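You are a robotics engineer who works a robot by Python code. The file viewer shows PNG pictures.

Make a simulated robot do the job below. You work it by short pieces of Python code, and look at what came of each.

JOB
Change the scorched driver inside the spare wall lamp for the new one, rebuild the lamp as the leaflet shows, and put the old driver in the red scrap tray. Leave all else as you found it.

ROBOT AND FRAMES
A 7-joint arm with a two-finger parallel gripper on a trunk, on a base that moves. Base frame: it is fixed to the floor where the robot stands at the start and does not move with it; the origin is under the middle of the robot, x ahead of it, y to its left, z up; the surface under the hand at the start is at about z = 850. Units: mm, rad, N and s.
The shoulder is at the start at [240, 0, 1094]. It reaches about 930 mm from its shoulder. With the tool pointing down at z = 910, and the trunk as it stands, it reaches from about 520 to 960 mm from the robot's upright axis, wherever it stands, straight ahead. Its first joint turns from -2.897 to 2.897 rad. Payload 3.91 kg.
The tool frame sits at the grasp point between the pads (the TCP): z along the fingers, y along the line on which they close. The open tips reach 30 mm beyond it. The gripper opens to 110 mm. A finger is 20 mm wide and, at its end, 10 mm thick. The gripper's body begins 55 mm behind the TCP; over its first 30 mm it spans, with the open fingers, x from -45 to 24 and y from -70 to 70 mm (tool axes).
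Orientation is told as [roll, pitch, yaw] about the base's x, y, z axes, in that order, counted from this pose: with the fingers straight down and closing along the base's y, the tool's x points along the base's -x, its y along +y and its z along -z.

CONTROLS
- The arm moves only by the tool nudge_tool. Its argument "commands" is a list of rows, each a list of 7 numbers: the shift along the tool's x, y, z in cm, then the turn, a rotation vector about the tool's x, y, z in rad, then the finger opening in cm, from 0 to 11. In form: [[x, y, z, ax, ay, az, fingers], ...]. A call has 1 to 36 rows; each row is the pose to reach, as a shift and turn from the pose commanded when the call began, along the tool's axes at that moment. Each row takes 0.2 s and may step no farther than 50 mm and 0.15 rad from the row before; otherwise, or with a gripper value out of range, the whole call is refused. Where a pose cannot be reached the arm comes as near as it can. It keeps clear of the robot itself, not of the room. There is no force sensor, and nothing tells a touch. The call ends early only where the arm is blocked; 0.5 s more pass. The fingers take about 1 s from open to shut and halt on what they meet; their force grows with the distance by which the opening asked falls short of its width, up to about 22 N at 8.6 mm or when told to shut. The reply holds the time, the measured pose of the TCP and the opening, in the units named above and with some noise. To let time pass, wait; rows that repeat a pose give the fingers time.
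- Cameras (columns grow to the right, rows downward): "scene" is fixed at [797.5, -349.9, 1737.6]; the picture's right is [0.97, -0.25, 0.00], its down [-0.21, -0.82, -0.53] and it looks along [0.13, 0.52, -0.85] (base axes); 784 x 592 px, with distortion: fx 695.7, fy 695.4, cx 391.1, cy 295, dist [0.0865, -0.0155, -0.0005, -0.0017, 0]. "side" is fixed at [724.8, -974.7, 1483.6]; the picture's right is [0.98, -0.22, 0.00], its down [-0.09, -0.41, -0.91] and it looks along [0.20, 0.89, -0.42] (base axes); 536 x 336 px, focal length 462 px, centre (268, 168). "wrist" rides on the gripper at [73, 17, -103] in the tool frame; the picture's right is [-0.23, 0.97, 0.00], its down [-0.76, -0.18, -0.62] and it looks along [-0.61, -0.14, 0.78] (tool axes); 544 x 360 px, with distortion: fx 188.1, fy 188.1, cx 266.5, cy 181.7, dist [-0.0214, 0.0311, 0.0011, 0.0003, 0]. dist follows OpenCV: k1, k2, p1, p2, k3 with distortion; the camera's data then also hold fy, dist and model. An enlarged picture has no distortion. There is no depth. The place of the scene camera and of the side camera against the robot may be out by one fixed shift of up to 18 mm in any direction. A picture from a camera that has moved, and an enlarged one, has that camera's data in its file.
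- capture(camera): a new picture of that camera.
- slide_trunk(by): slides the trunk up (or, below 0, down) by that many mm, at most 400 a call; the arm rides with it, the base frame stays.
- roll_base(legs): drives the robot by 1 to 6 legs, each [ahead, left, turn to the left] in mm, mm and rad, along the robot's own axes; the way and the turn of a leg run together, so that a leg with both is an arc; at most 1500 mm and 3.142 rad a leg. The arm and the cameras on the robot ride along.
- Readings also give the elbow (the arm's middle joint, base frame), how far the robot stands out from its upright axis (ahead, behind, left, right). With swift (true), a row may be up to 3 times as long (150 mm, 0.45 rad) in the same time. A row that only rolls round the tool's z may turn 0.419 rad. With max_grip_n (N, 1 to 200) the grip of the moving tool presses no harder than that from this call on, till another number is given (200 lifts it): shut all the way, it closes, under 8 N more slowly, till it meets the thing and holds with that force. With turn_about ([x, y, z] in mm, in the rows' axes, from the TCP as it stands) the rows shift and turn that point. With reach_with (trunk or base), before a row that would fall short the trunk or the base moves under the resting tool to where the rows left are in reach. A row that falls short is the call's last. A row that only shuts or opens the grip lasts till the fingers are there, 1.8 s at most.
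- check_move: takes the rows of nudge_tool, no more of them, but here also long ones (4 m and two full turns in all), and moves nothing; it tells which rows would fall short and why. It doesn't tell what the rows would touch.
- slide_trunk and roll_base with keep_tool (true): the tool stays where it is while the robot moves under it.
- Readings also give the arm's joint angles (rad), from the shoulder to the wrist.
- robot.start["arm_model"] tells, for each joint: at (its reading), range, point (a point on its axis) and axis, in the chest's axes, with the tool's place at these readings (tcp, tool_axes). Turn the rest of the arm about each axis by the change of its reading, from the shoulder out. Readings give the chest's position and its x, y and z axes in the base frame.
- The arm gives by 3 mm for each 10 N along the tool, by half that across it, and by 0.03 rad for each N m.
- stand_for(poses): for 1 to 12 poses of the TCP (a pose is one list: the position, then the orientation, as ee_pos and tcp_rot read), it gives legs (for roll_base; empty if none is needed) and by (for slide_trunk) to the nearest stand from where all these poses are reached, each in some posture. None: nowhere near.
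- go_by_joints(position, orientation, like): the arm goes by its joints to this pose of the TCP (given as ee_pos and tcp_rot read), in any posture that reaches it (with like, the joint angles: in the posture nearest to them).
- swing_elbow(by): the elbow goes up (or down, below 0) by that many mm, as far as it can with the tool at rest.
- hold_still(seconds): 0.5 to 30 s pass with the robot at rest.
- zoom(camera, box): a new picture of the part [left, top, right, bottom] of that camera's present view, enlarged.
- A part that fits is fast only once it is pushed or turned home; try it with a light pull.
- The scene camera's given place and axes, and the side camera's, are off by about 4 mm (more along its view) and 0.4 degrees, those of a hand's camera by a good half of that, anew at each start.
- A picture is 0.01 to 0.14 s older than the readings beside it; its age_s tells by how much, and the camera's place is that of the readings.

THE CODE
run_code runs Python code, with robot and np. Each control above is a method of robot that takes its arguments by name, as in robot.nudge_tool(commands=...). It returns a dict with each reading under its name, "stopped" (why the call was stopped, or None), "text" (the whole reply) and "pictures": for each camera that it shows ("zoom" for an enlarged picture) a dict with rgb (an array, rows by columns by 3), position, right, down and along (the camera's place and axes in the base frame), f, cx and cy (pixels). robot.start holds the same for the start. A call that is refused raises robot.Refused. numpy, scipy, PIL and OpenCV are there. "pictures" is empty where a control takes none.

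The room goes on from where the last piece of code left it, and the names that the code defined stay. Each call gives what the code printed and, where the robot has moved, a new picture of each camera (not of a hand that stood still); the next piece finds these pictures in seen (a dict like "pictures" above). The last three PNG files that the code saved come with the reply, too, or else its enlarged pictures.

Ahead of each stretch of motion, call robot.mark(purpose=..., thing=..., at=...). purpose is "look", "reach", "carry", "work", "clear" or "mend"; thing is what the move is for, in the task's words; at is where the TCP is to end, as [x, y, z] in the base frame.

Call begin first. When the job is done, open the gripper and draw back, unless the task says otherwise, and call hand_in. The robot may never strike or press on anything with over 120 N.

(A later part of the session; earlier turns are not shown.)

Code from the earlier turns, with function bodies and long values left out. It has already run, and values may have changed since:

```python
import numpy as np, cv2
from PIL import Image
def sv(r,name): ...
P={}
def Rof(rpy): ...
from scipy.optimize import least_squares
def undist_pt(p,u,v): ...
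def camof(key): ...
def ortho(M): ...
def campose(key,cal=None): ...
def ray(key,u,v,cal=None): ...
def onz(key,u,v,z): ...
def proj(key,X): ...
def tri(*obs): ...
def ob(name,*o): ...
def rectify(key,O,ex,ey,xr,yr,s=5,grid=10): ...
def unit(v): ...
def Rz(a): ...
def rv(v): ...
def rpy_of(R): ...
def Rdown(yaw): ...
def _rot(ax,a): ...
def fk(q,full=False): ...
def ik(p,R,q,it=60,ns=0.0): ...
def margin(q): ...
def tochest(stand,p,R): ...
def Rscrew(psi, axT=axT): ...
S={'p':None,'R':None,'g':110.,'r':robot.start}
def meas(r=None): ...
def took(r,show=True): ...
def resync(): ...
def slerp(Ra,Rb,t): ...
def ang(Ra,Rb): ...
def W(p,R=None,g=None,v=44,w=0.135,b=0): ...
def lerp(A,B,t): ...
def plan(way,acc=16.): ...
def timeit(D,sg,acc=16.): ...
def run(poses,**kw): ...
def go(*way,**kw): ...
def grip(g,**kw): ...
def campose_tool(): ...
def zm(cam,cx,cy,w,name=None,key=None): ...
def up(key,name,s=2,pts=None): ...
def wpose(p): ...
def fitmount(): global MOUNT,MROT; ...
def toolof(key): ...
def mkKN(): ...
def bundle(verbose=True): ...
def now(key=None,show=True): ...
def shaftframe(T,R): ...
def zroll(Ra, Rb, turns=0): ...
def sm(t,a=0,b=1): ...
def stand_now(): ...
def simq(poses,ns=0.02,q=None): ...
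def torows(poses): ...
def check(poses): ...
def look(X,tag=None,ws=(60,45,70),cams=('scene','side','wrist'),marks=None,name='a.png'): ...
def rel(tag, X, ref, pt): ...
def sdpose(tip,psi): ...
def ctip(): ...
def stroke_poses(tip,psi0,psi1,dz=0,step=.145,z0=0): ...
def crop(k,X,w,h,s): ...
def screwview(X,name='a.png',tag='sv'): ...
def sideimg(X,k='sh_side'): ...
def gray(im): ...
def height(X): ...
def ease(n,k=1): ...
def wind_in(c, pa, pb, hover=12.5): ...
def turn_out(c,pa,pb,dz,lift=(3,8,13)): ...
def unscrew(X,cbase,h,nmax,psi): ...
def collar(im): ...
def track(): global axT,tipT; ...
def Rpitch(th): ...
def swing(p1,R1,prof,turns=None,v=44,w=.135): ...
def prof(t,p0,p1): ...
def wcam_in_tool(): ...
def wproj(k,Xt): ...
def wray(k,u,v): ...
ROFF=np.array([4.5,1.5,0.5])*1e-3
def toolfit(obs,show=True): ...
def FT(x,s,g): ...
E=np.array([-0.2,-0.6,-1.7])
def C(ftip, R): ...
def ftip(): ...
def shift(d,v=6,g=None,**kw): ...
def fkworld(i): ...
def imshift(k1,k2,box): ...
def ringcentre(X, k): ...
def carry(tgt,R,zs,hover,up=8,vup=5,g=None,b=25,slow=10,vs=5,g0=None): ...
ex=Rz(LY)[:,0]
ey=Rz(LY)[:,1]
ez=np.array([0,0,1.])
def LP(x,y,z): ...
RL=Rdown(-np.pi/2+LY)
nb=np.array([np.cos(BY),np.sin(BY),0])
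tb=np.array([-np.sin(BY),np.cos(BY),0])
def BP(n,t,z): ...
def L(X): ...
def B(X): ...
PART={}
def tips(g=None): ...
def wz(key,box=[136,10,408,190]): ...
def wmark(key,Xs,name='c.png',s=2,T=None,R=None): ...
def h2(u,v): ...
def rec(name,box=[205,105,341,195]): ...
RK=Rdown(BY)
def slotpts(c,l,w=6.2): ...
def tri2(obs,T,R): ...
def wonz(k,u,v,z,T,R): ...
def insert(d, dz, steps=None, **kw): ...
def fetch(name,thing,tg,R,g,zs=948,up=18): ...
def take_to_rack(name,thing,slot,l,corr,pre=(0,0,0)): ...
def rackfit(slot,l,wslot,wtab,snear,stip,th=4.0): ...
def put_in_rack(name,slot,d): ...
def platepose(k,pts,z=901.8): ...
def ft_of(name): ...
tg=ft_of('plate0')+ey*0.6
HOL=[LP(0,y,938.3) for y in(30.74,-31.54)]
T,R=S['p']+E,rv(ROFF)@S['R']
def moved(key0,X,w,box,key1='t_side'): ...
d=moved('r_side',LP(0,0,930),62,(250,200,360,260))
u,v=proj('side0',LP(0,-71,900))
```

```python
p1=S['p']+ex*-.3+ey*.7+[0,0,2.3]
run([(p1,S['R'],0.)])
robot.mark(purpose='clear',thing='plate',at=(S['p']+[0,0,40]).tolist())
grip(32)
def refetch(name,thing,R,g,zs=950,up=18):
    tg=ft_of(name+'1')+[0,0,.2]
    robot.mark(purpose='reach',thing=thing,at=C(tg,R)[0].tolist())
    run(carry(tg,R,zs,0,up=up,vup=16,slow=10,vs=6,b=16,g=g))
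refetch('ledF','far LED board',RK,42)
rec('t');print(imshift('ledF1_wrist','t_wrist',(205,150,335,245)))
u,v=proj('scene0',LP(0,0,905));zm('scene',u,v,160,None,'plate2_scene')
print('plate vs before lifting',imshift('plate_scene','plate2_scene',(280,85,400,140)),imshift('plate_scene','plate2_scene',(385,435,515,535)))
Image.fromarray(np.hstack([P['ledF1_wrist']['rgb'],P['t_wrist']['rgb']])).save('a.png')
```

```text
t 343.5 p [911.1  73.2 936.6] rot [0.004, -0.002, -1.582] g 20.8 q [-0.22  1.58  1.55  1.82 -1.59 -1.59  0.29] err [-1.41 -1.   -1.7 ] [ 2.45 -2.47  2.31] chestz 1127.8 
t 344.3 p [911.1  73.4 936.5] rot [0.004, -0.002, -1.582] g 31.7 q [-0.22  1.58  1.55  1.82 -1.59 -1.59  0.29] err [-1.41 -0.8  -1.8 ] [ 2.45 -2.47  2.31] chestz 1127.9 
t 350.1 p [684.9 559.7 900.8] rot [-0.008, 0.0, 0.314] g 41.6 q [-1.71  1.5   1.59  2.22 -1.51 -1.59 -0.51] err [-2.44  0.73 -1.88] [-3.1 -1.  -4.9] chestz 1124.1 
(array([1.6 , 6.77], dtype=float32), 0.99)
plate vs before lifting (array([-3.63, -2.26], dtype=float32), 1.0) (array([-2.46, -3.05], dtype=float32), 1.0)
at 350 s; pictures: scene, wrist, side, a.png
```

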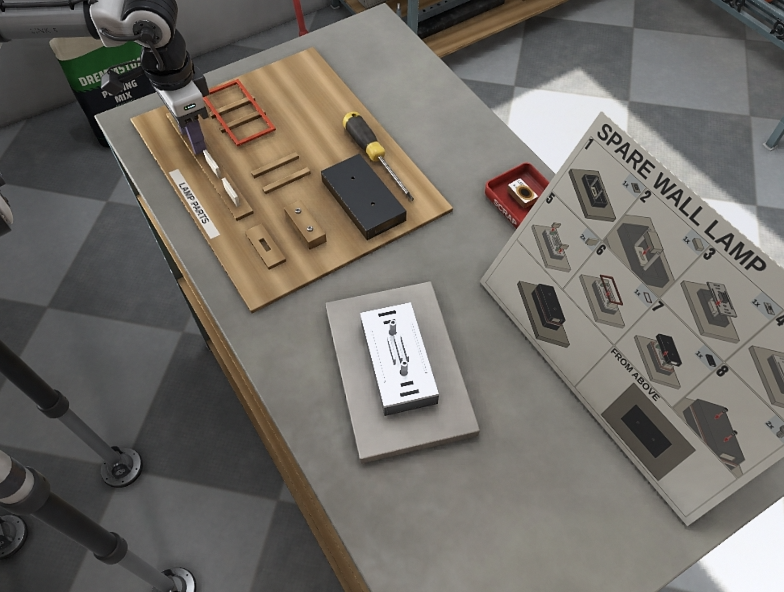

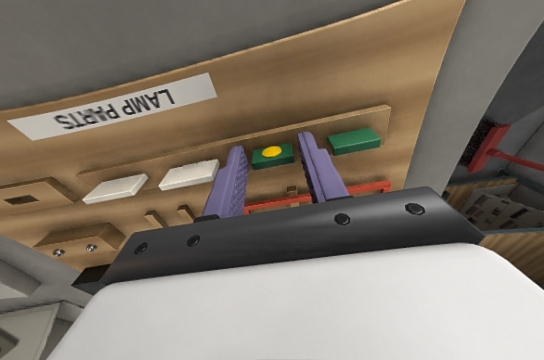

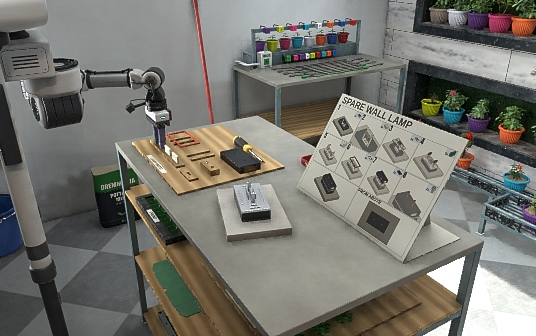

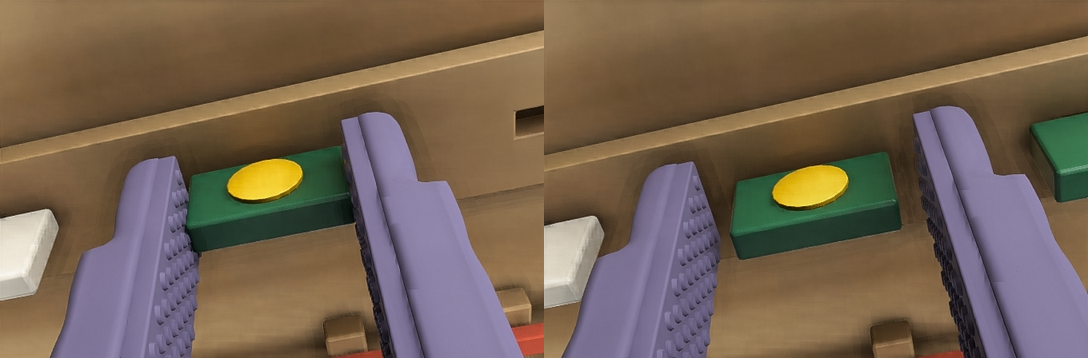

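```python
def plate_now(key):
    s1,_=imshift('plate_scene',key,(280,85,400,140));s2,_=imshift('plate_scene',key,(385,435,515,535))
    d1=L(onz(key,340+s1[0],112+s1[1],901.8))-L(onz('plate_scene',340,112,901.8));d2=L(onz(key,450+s2[0],485+s2[1],901.8))-L(onz('plate_scene',450,485,901.8))
    return np.array([0.0,60.45,0])+d1,np.array([0.1,-62.67,0])+d2
pF,pN=plate_now('plate2_scene');print(pF,pN)
def pslot(y):  # slot centre for a slot y mm from the plate's middle
    t=(y+61.56)/123.12;c=pN+(pF-pN)*t;return LP(c[0],c[1],901.8)
def pslotpts(c,l,w=7.0): return [c+ey*y*w/2+ex*x*l/2 for y in(1,-1) for x in(-1,1)]
def to_plate(name,thing,y,l,pre,box):
    run([(S['p']+pre,S['R'],0.)]);rec(name+'2');print('in hand vs first time',imshift(name+'1_wrist',name+'2_wrist',box))
    tg=pslot(y)+[0,0,6.2]+ey*.8+ex*0
    robot.mark(purpose='carry',thing=thing+' to its slot in the plate',at=C(tg,RL)[0].tolist())
    run(carry(tg,RL,958,10,up=8,vup=4,slow=14,vs=6,b=18))
    wmark(wz('r_wrist',[205,105,341,195]),pslotpts(pslot(y),l)+[PART['postF'],PART['postN']],s=2)
    X=pslot(y)+[0,0,10];u,v=proj('side0',X);zm('side',u,v,40,None,'r_side');up('r_side','b.png',2,tips()+pslotpts(pslot(y),l))
    u,v=proj('scene0',X);zm('scene',u,v,70,None,'r_scene');up('r_scene','a.png',1,tips()+pslotpts(pslot(y),l))
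to_plate('ledF','far LED board',47.9,19,nb*1.0+[0,0,.3],(205,150,335,245))
```

```text
[-0.83 61.41  0.  ] [ -0.32 -61.66   0.  ]
t 351.1 p [686.3 558.4 900.9] rot [-0.006, 0.0, 0.322] g 30.8 q [-1.7   1.5   1.59  2.21 -1.51 -1.59 -0.52] err [-1.99 -0.89 -2.08] [-1.2  -0.38  3.1 ] chestz 1124.1 
in hand vs first time (array([-0.22,  2.57], dtype=float32), 1.0)
t 356.4 p [910.7 119.9 946.8] rot [0.004, -0.004, -1.58] g 30.8 q [-0.34  1.59  1.51  1.88 -1.6  -1.61  0.36] err [-1.86 -2.12 -2.9 ] [ 0.45 -2.45  4.31] chestz 1123.8
at 356 s; pictures: scene, wrist, side, c.png, b.png, a.png
```

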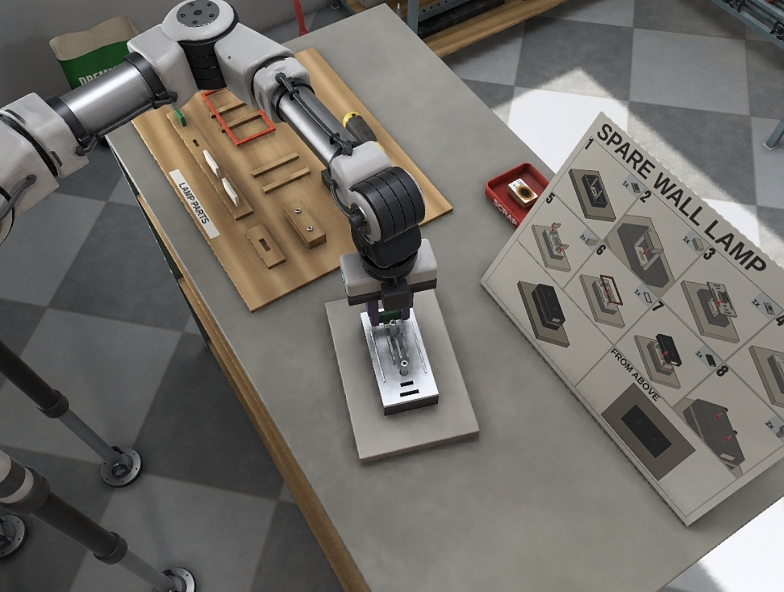

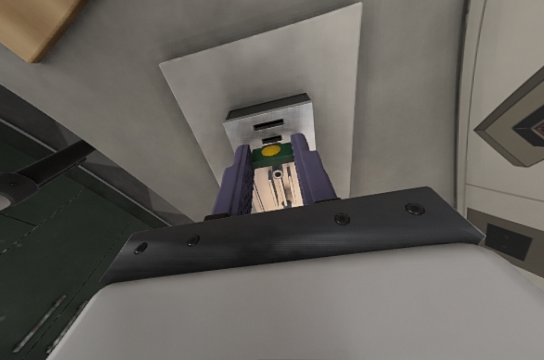

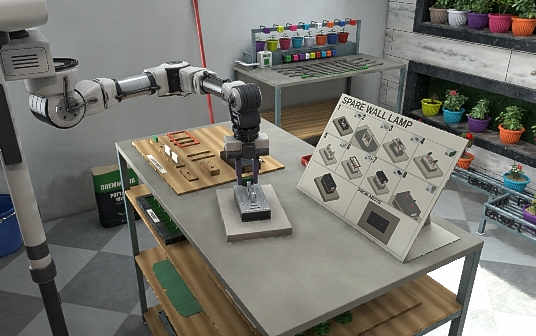

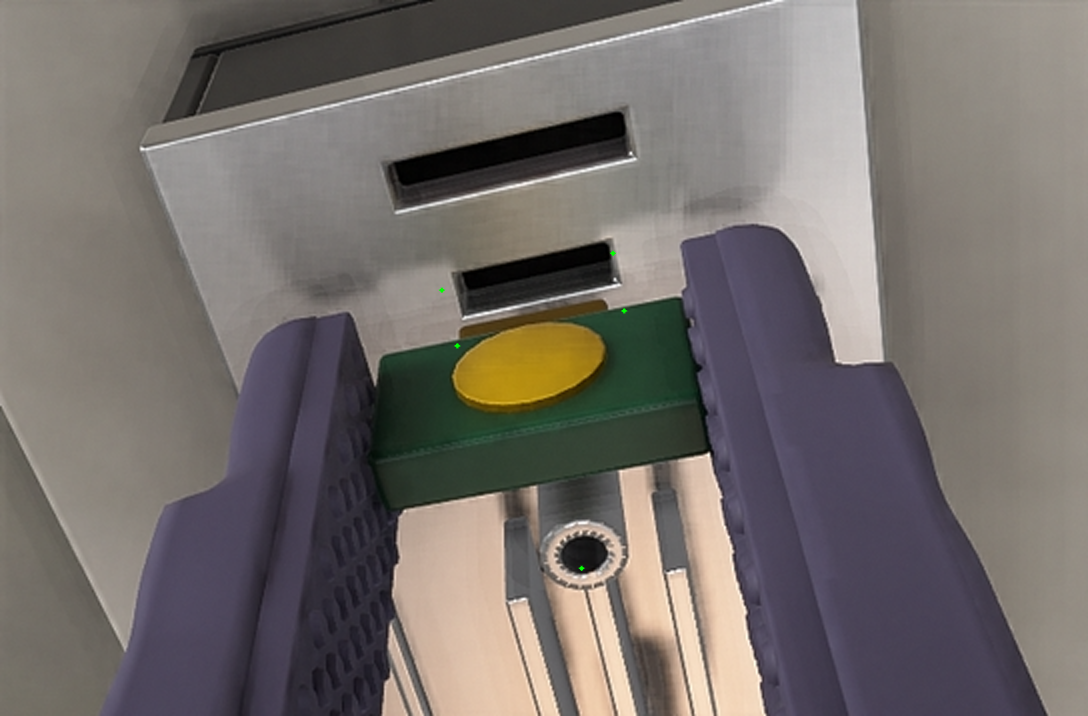

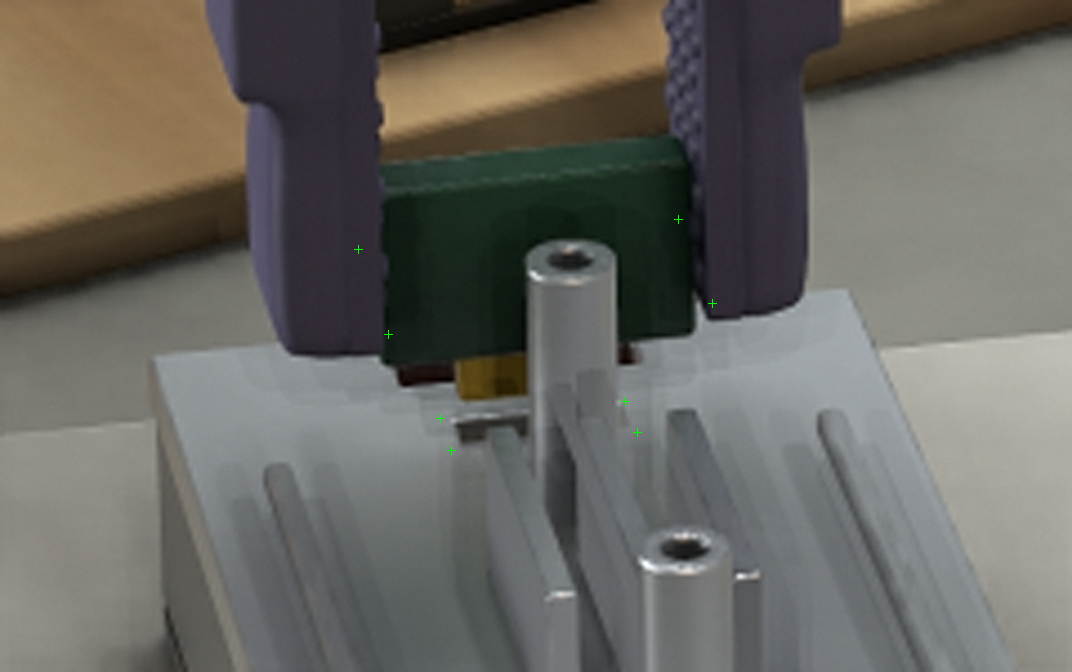

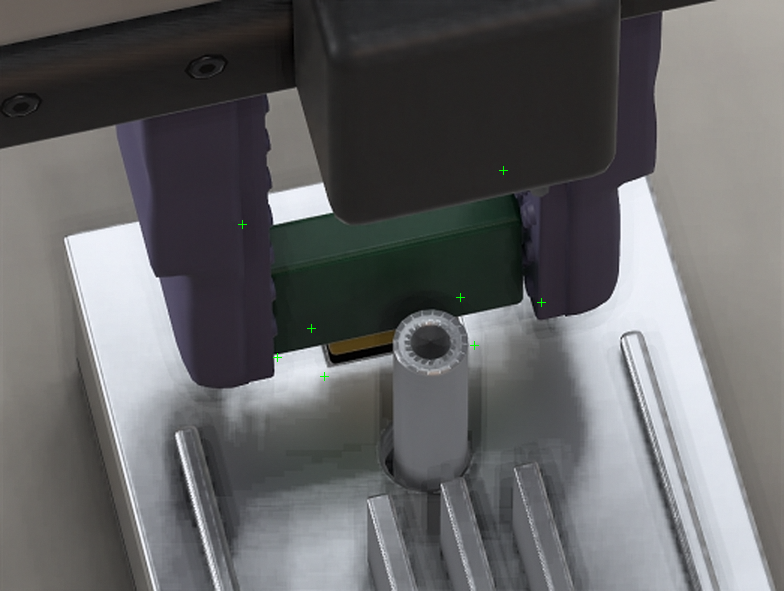

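```python
def platefit(tipobs,wobs,wslot,wtab,ztab=41.6,th=4.0):
    g=S['r']['grip_width']
    obs=[(k,*(h2(u,v) if k=='r_side' else (u,v)),FT(-1,s,g)) for k,u,v,s in tipobs]+[('r_wrist',*h2(u,v),X) for u,v,X in wobs]
    T,R=toolfit(obs);z=(T+R@[0,0,ztab])[2]
    Y=[L(wonz('r_wrist',*h2(*w),901.8,T,R)) for w in wslot];print('slot',[y[:2] for y in Y])
    sl=np.mean(Y,0) if len(Y)==4 else np.mean(Y,0)-[0,3.0,0]
    X=[L(wonz('r_wrist',*h2(*w),z,T,R)) for w in wtab];tc=np.mean(X,0)-[0,th/2,0];print('tab',X,'slot centre',sl,'tab-slot',tc-sl)
    return tc-sl,T,R
d,T,R=platefit([('r_side',380,353,-1),('r_side',707,320,1),('r_scene',274,378,-1),('r_scene',538,319,1)],[(584,554,PART['postF'])],[(452,273),(613,238),(463,319),(622,284)],[(459,328),(604,299)])
print(L(onz('r_side',*h2(459,401),d[2]+901.8)),L(onz('r_scene',327,366,901.8)))
```

```text
fit err [-1.16 -2.68 -2.49] [4.55 1.01 1.61] tip err [-1.19 -2.54 -2.49] res [ 0.3 -0.2 -0.   0.  -0.  -0.2 -0.   0.3  0.2  0.1]
slot [array([-9.47, 51.18]), array([ 8.18, 51.2 ]), array([-9.61, 45.58]), array([ 8.2 , 45.73])]
tab [array([ -9.78,  46.53, 905.61]), array([  6.09,  46.35, 905.61])] slot centre [ -0.68  48.42 901.8 ] tab-slot [-1.17 -3.98  3.81]
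[ -8.89  47.39 905.61] [ -9.58  45.56 901.8 ]
at 356 s; pictures: none, as the robot has not moved
```

```python
for nm,o in[('shoulder near R',[('r_side',*h2(694,332)),('r_scene',523,302)]),('top near R',[('r_wrist',*h2(708,452)),('r_side',*h2(690,159))]),('top far R',[('r_wrist',*h2(700,402)),('r_side',*h2(677,135))]),('tab near L',[('r_side',*h2(459,401)),('r_scene',330,357)])]:
    X,e=tri2(o,T,R);print(nm,L(X),e,R.T@(X-T))
for z in(905.6,906.6,907.6): print(z,L(wonz('r_wrist',*h2(459,328),z,T,R)),L(onz('r_side',*h2(459,401),z)))
for z in(911,912): print('shoulder far',L(wonz('r_wrist',*h2(383,357),z,T,R)),L(wonz('r_wrist',*h2(681,296),z,T,R)))
```

```text
shoulder near R [ 14.29  42.11 913.62] [0.03, 0.03] [-4.37 15.96 33.6 ]
top near R [ 13.87  42.53 932.81] [0.35, 0.35] [-3.95 15.56 14.41]
top far R [ 13.73  48.08 932.85] [0.18, 0.18] [ 1.59 15.43 14.36]
tab near L [ -9.59  43.41 907.7 ] [0.07, 0.07] [-3.05 -7.91 39.51]
905.6 [ -9.78  46.53 905.6 ] [ -8.89  47.4  905.6 ]
906.6 [ -9.64  47.04 906.6 ] [ -9.19  45.5  906.6 ]
907.6 [ -9.5   47.54 907.6 ] [ -9.49  43.59 907.6 ]
shoulder far [-17.63  47.79 911.  ] [ 13.99  47.63 911.  ]
shoulder far [-17.43  48.31 912.  ] [ 13.97  48.15 912.  ]
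at 356 s; pictures: none, as the robot has not moved
```

```python
def keep(n):
    for c in('wrist','side','scene'): P[n+'_'+c]=P['r_'+c]
def relook(X):
    keep('q');wz('r_wrist',[205,105,341,195])
    u,v=proj('side0',X);zm('side',u,v,40,None,'r_side');u,v=proj('scene0',X);zm('scene',u,v,70,None,'r_scene')
def travel(X,sbox,cbox,wbox,WX):
    # how far the held part went between pictures q and r, from side, scene and wrist
    s1,a1=imshift('q_side','r_side',sbox);s2,a2=imshift('q_scene','r_scene',cbox);s3,a3=imshift('q_wrist','r_wrist',wbox)
    R=rv(ROFF)@S['R'];T=S['p']+E
    def res(d):
        return np.r_[(proj('r_side',X+d)-proj('r_side',X)-s1)/5,(proj('r_scene',X+d)-proj('r_scene',X)-s2)/8,(wproj('r_wrist',R.T@(WX-T))-wproj('r_wrist',R.T@(WX-T+d))-s3)/5*.6]
    s=least_squares(res,np.zeros(3));print('travel',s.x@np.array([ex,ey,ez]).T,'res',s.fun.round(2),a1,a2,a3);return s.x@np.array([ex,ey,ez]).T
p0=S['p'].copy();dd=ex*.9+ey*2.6
run([(p0+dd*.7-[0,0,1],S['R'],0.),(p0+dd-[0,0,3.2],S['R'],0.),(p0+dd-[0,0,4.2],S['R'],0.)])
relook(pslot(47.9)+[0,0,10])
tr=travel(LP(-25,38,916),(120,110,200,185),(160,290,285,392),(185,48,325,110),LP(0,61,901.8))
dF=np.array([-0.97,-3.0,5.9])+tr;print(dF)
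up('r_wrist','c.png',2);
```

```text
t 357.4 p [911.6 123.3 943.4] rot [0.004, -0.004, -1.58] g 30.8 q [-0.35  1.58  1.52  1.88 -1.6  -1.61  0.36] err [-1.89 -1.31 -2.1 ] [ 0.45 -2.45  4.31] chestz 1123.8 
travel [ 0.69  2.52 -3.58] res [ 0.04 -0.   -0.06  0.   -0.04  0.  ] 0.98 0.93 0.99
[-0.28 -0.48  2.32]
at 357 s; pictures: scene, wrist, side, c.png
```

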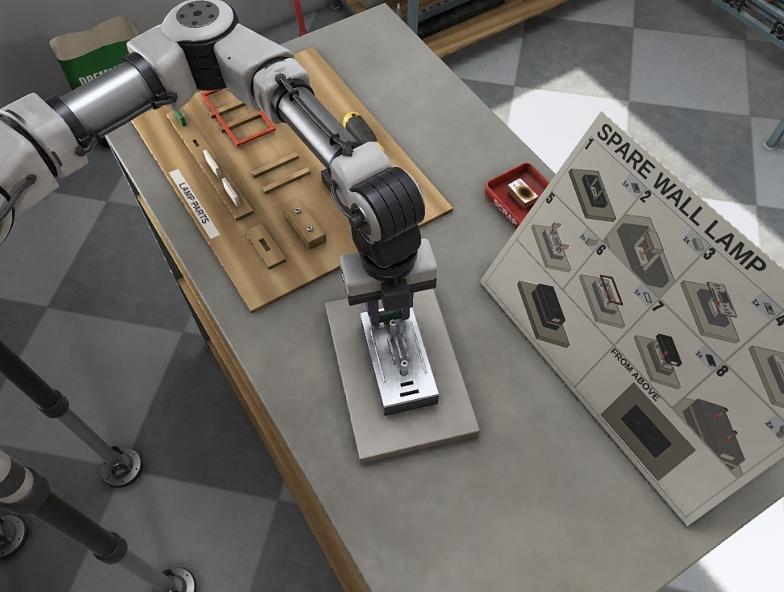

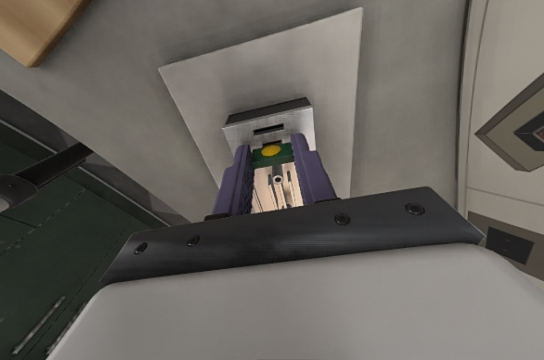

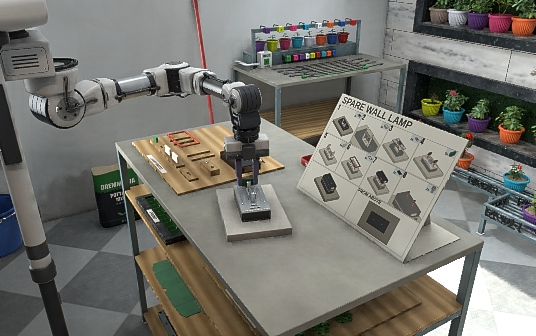

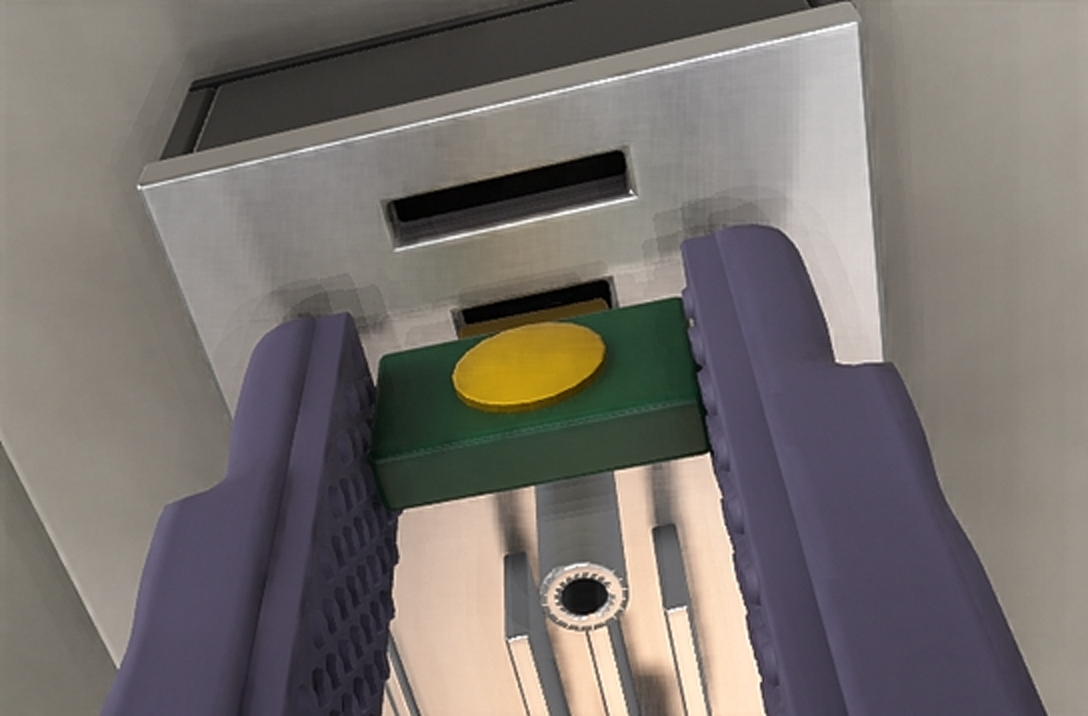

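```python
robot.mark(purpose='work',thing='far LED board: push it home',at=(S['p']+[0,0,-8.2]).tolist())
insert(ex*.28+ey*.48,8.2+2)
relook(pslot(47.9)+[0,0,10])
tr=travel(LP(-25,38,912),(120,110,200,195),(160,300,285,410),(185,68,325,130),LP(0,61,901.8));print(dF+tr)
X=LP(0,30,908);u,v=proj('side0',X);zm('side',u,v,60,None,'t_side')
Image.fromarray(np.hstack([up('r_wrist',None,1)[:336],up('r_side',None,1)])).save('a.png')
```

```text
t 358.7 p [912.1 124.5 937.1] rot [0.004, -0.006, -1.58] g 30.8 q [-0.35  1.57  1.54  1.88 -1.58 -1.59  0.37] err [-1.68 -0.58  1.8 ] [-1.55 -2.42  4.31] chestz 1129.5 
travel [ 0.68  0.09 -7.37] res [-0.51  0.09  0.41 -0.12 -0.15 -0.06] 0.89 0.87 0.97
[ 0.39 -0.39 -5.04]
at 359 s; pictures: scene, wrist, side, a.png
```

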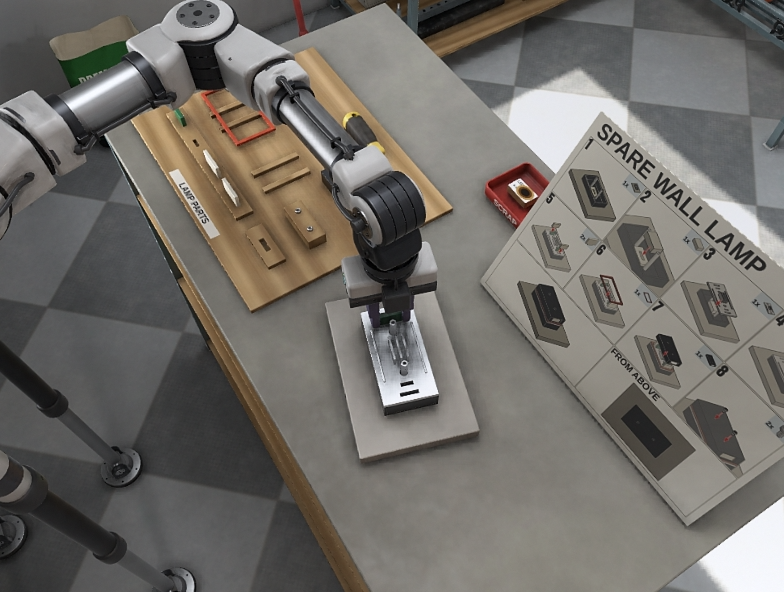

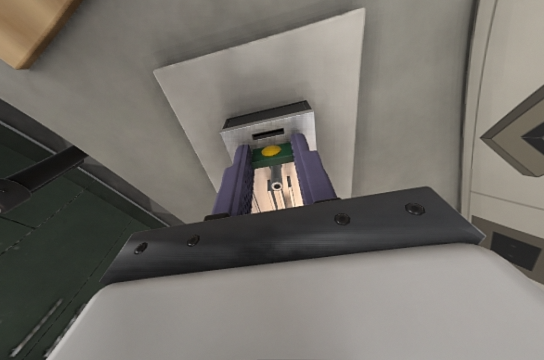

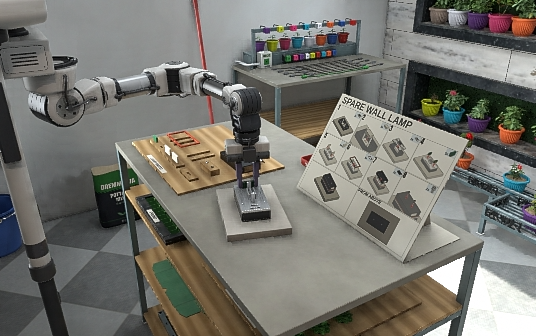

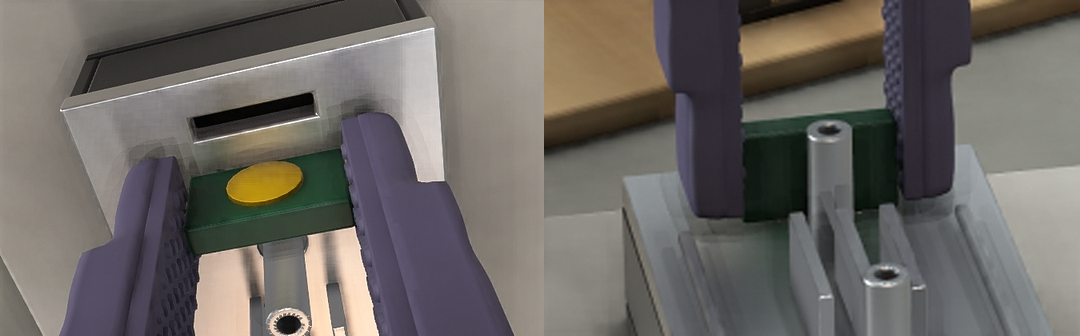

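```python
def edge(box):
    s,a_=imshift('q_side','r_side',box);X=LP(0,48,920);k=(proj('r_side',X-ez)-proj('r_side',X))[1];return (s/k).round(2),a_
go(W(S['p']+[0,0,-4],S['R'],v=1.5))
relook(pslot(47.9)+[0,0,10])
print('board',edge((205,105,260,145)),'finger',edge((130,150,195,225)),'plate',edge((70,165,125,215)))
Image.fromarray(np.hstack([P['q_side']['rgb'],P['r_side']['rgb']])).save('a.png')
```

```text
t 359.3 p [912.1 124.5 937. ] rot [0.002, -0.006, -1.58] g 30.8 q [-0.35  1.57  1.54  1.87 -1.58 -1.59  0.37] err [-1.68 -0.58  5.7 ] [-1.53 -0.42  4.3 ] chestz 1129.1 
board (array([0.11, 0.02]), 1.0) finger (array([-0.03,  0.08]), 1.0) plate (array([ 0., -0.]), 1.0)
at 359 s; pictures: scene, wrist, side, a.png
```

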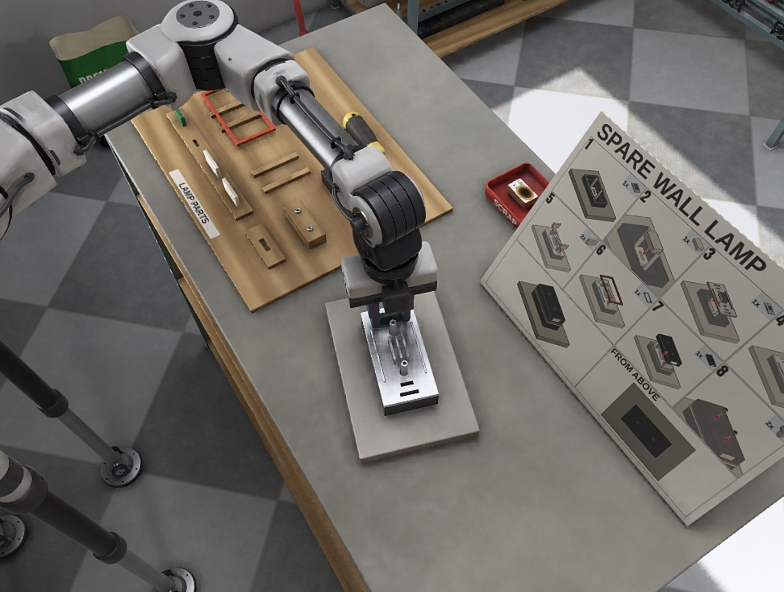

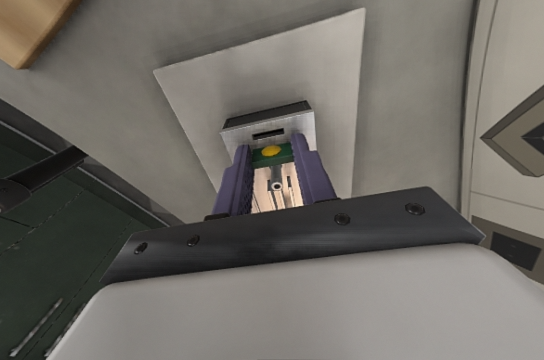

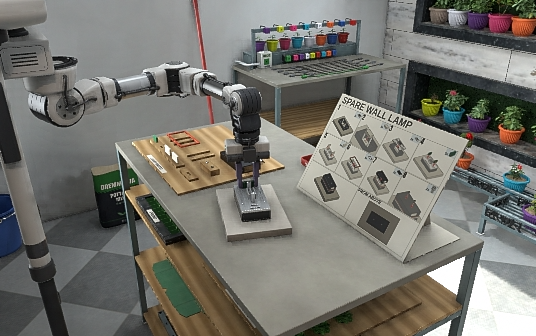

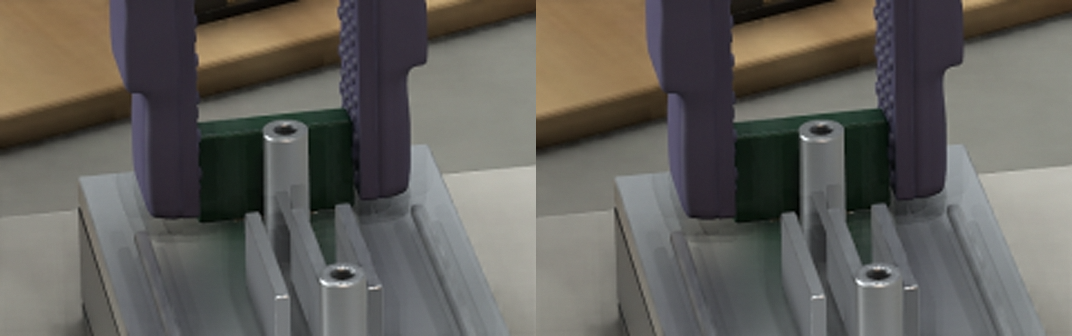

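```python
ims=[rectify(k,LP(0,48.4,0),ex,ez,(-24,24),(896,928),s=12,grid=4) for k in('open_side','r_side')]
ims2=[rectify(k,LP(0,48.4,0),ex,ez,(-24,24),(892,930),s=12,grid=4) for k in('openF_scene','r_scene')]
Image.fromarray(np.vstack([np.hstack(ims),np.hstack(ims2)])).save('a.png')
```

```text
at 359 s; pictures: a.png
```

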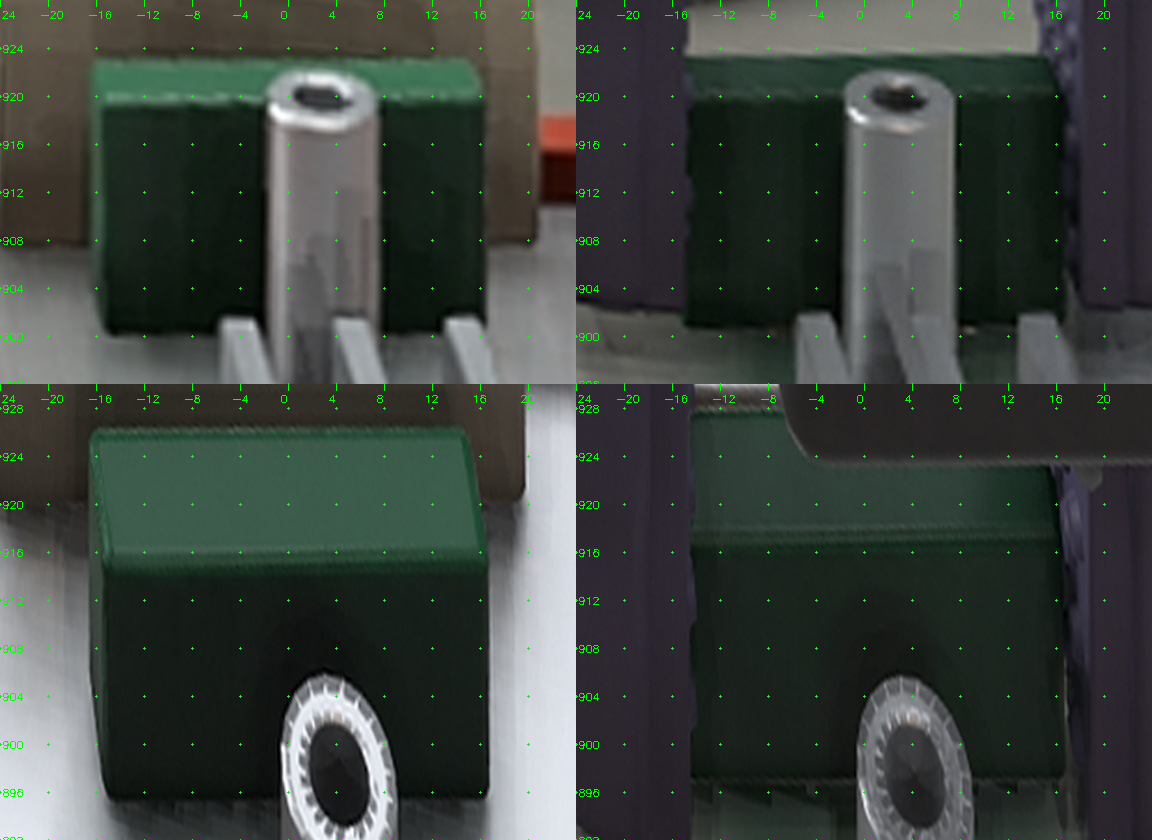

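```python
def letgo(thing,relief,g):
    robot.mark(purpose='clear',thing=thing,at=(S['p']+[0,0,40]).tolist())
    p1=S['p']+[0,0,relief];run([(S['p']+[0,0,relief*.6],S['R'],S['g']),(p1,S['R'],S['g']),(p1,S['R'],float(g))])
letgo('far LED board',6.3,42)
refetch('ledN','near LED board',RK,42)
rec('t');sh,a_=imshift('ledN1_wrist','t_wrist',(205,150,335,235));print(sh,a_)
u,v=proj('scene0',LP(0,0,905));zm('scene',u,v,160,'b.png','plate3_scene')
pF,pN=plate_now('plate3_scene');print(pF,pN)
Image.fromarray(np.hstack([P['ledN1_wrist']['rgb'],P['t_wrist']['rgb']])).save('a.png')
```

```text
t 360.4 p [911.9 124.2 934.2] rot [0.004, -0.006, -1.579] g 42.2 q [-0.35  1.57  1.54  1.88 -1.58 -1.59  0.36] err [-1.88 -0.88 -3.4 ] [-1.55 -2.42  5.31] chestz 1127.0 
t 365.4 p [667.7 614.4 901. ] rot [0.002, 0.001, 0.318] g 42.2 q [-1.76  1.48  1.58  2.1  -1.49 -1.61 -0.34] err [-1.55 -0.69 -1.65] [ 6.09  3.07 -0.9 ] chestz 1126.5 
[17.23  7.1 ] 0.98
[ -0.09 -61.88   0.  ] [ -0.15 -61.54   0.  ]
at 365 s; pictures: scene, wrist, side, b.png, a.png
```

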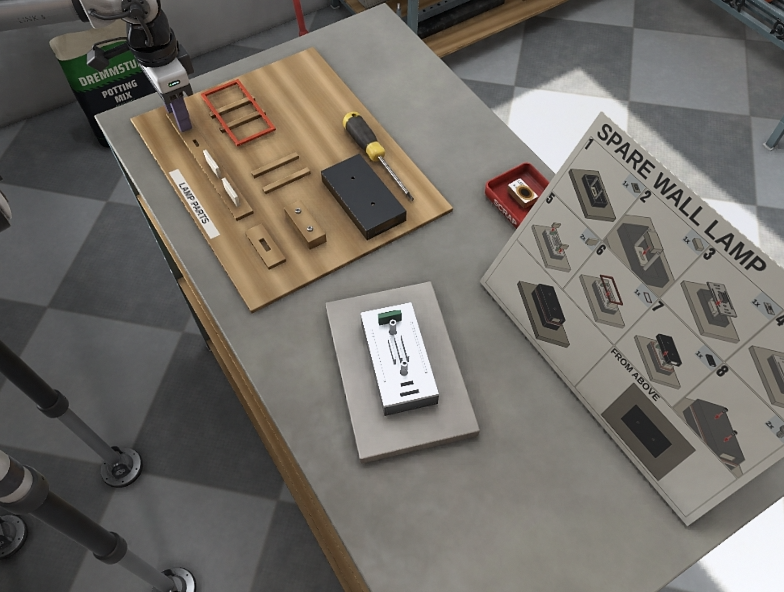

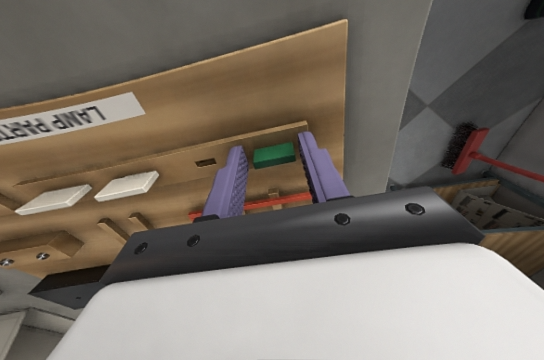

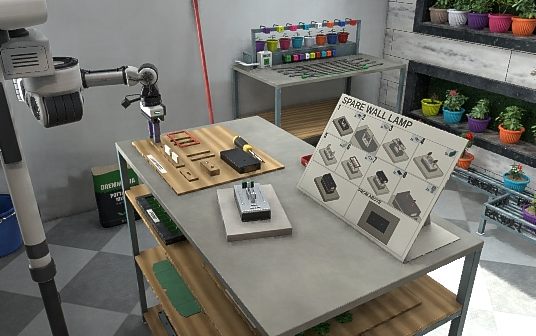

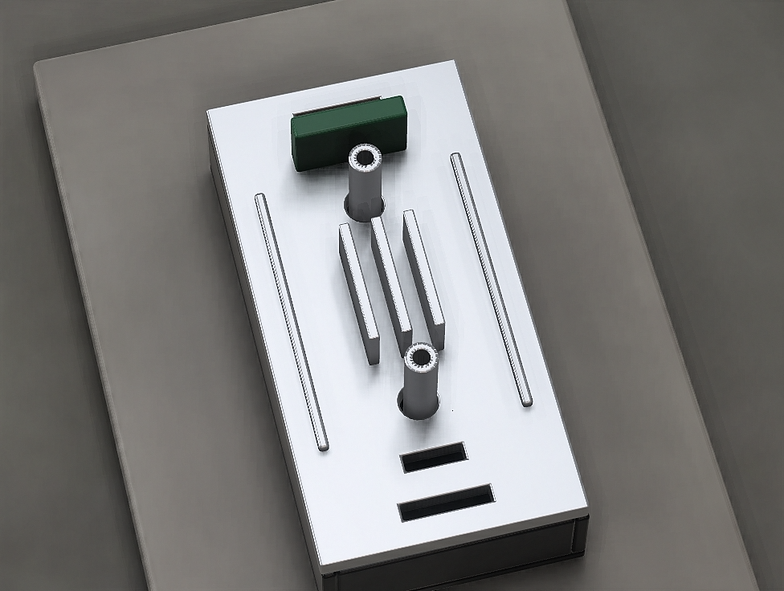

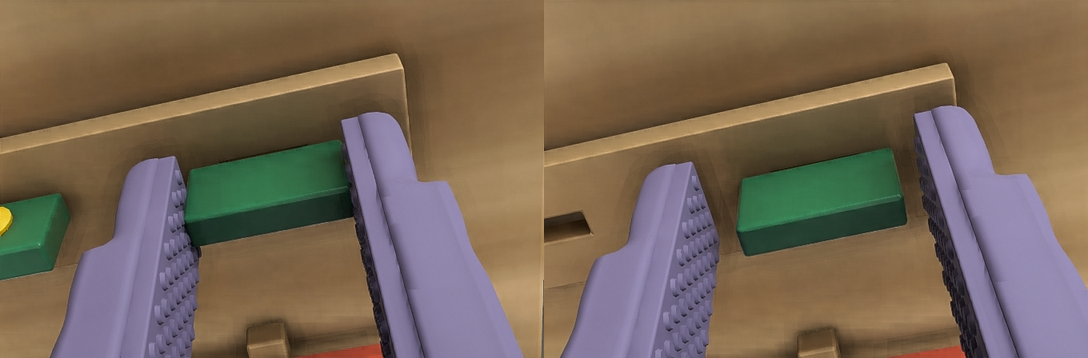

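```python
def lshift(k1,k2,box,r=14):
    x0,y0,x1,y1=box;a_=gray(P[k1]['rgb'])[y0:y1,x0:x1];X0,Y0=max(0,x0-r),max(0,y0-r);b_=gray(P[k2]['rgb'])[Y0:y1+r,X0:x1+r]
    m=cv2.matchTemplate(b_,a_,cv2.TM_CCOEFF_NORMED);_,sc,_,(x,y)=cv2.minMaxLoc(m)
    sub=lambda a,b,c:(a-c)/(2*(a-2*b+c)) if a-2*b+c!=0 else 0
    dx=sub(*m[y,x-1:x+2]) if 0<x<m.shape[1]-1 else 0;dy=sub(*m[y-1:y+2,x]) if 0<y<m.shape[0]-1 else 0
    return np.array([X0+x+dx-x0,Y0+y+dy-y0]),round(sc,2)
def plate_now(key):
    D=[]
    for (u,v) in[(262,202),(457,160),(324,448),(529,403)]:
        s,a_=lshift('plate_scene',key,(u-12,v-13,u+12,v+13),8);D.append(L(onz(key,u+s[0],v+s[1],903))-L(onz('plate_scene',u,v,903)))
    f=(D[0]+D[1])/2;n=(D[2]+D[3])/2;m=(f+n)/2;yaw=(f[0]-n[0])/79
    return np.array([0.0+m[0]+yaw*61,60.45+m[1],0]),np.array([0.1+m[0]-yaw*61,-62.67+m[1],0])
pF,pN=plate_now('plate3_scene');print(pF,pN)
def to_plate(name,thing,y,l,pre,box,yc=1.5,hover=9):
    run([(S['p']+pre,S['R'],0.)]);rec(name+'2');print('in hand vs first time',lshift(name+'1_wrist',name+'2_wrist',box))
    tg=pslot(y)+[0,0,6.2]+ey*yc+ex*.3
    robot.mark(purpose='carry',thing=thing+' to its slot in the plate',at=C(tg,RL)[0].tolist())
    run(carry(tg,RL,958,hover,up=8,vup=4,slow=14,vs=6,b=18))
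    wmark(wz('r_wrist',[205,105,341,195]),pslotpts(pslot(y),l,5.6)+[PART['postF'],PART['postN']],s=2)
    X=pslot(y)+[0,0,10];u,v=proj('side0',X);zm('side',u,v,40,None,'r_side');up('r_side','b.png',2,tips()+pslotpts(pslot(y),l,5.6))
    u,v=proj('scene0',X);zm('scene',u,v,70,None,'r_scene');up('r_scene','a.png',1,tips()+pslotpts(pslot(y),l,5.6))
to_plate('ledN','near LED board',-47.9,17.7,nb*1.6+tb*1.0+[0,0,.2],(190,140,350,245),yc=.8)
```

```text
[-0.06 61.52  0.  ] [ -0.25 -61.6    0.  ]
t 366.4 p [667.3 615.8 902.1] rot [0.002, 0.001, 0.316] g 31.0 q [-1.76  1.48  1.58  2.09 -1.49 -1.61 -0.34] err [-3.15 -0.75 -0.75] [ 6.09  3.07 -2.9 ] chestz 1126.5 
in hand vs first time (array([-0.06,  1.65], dtype=float32), 0.99)
t 372.4 p [910.9  26.9 945.9] rot [0.005, 0.0, -1.583] g 31.0 q [-0.1   1.62  1.54  1.75 -1.62 -1.59  0.25] err [-1.25  0.58 -2.8 ] [ 4.44 -3.5   1.31] chestz 1121.5
at 372 s; pictures: scene, wrist, side, c.png, b.png, a.png
```

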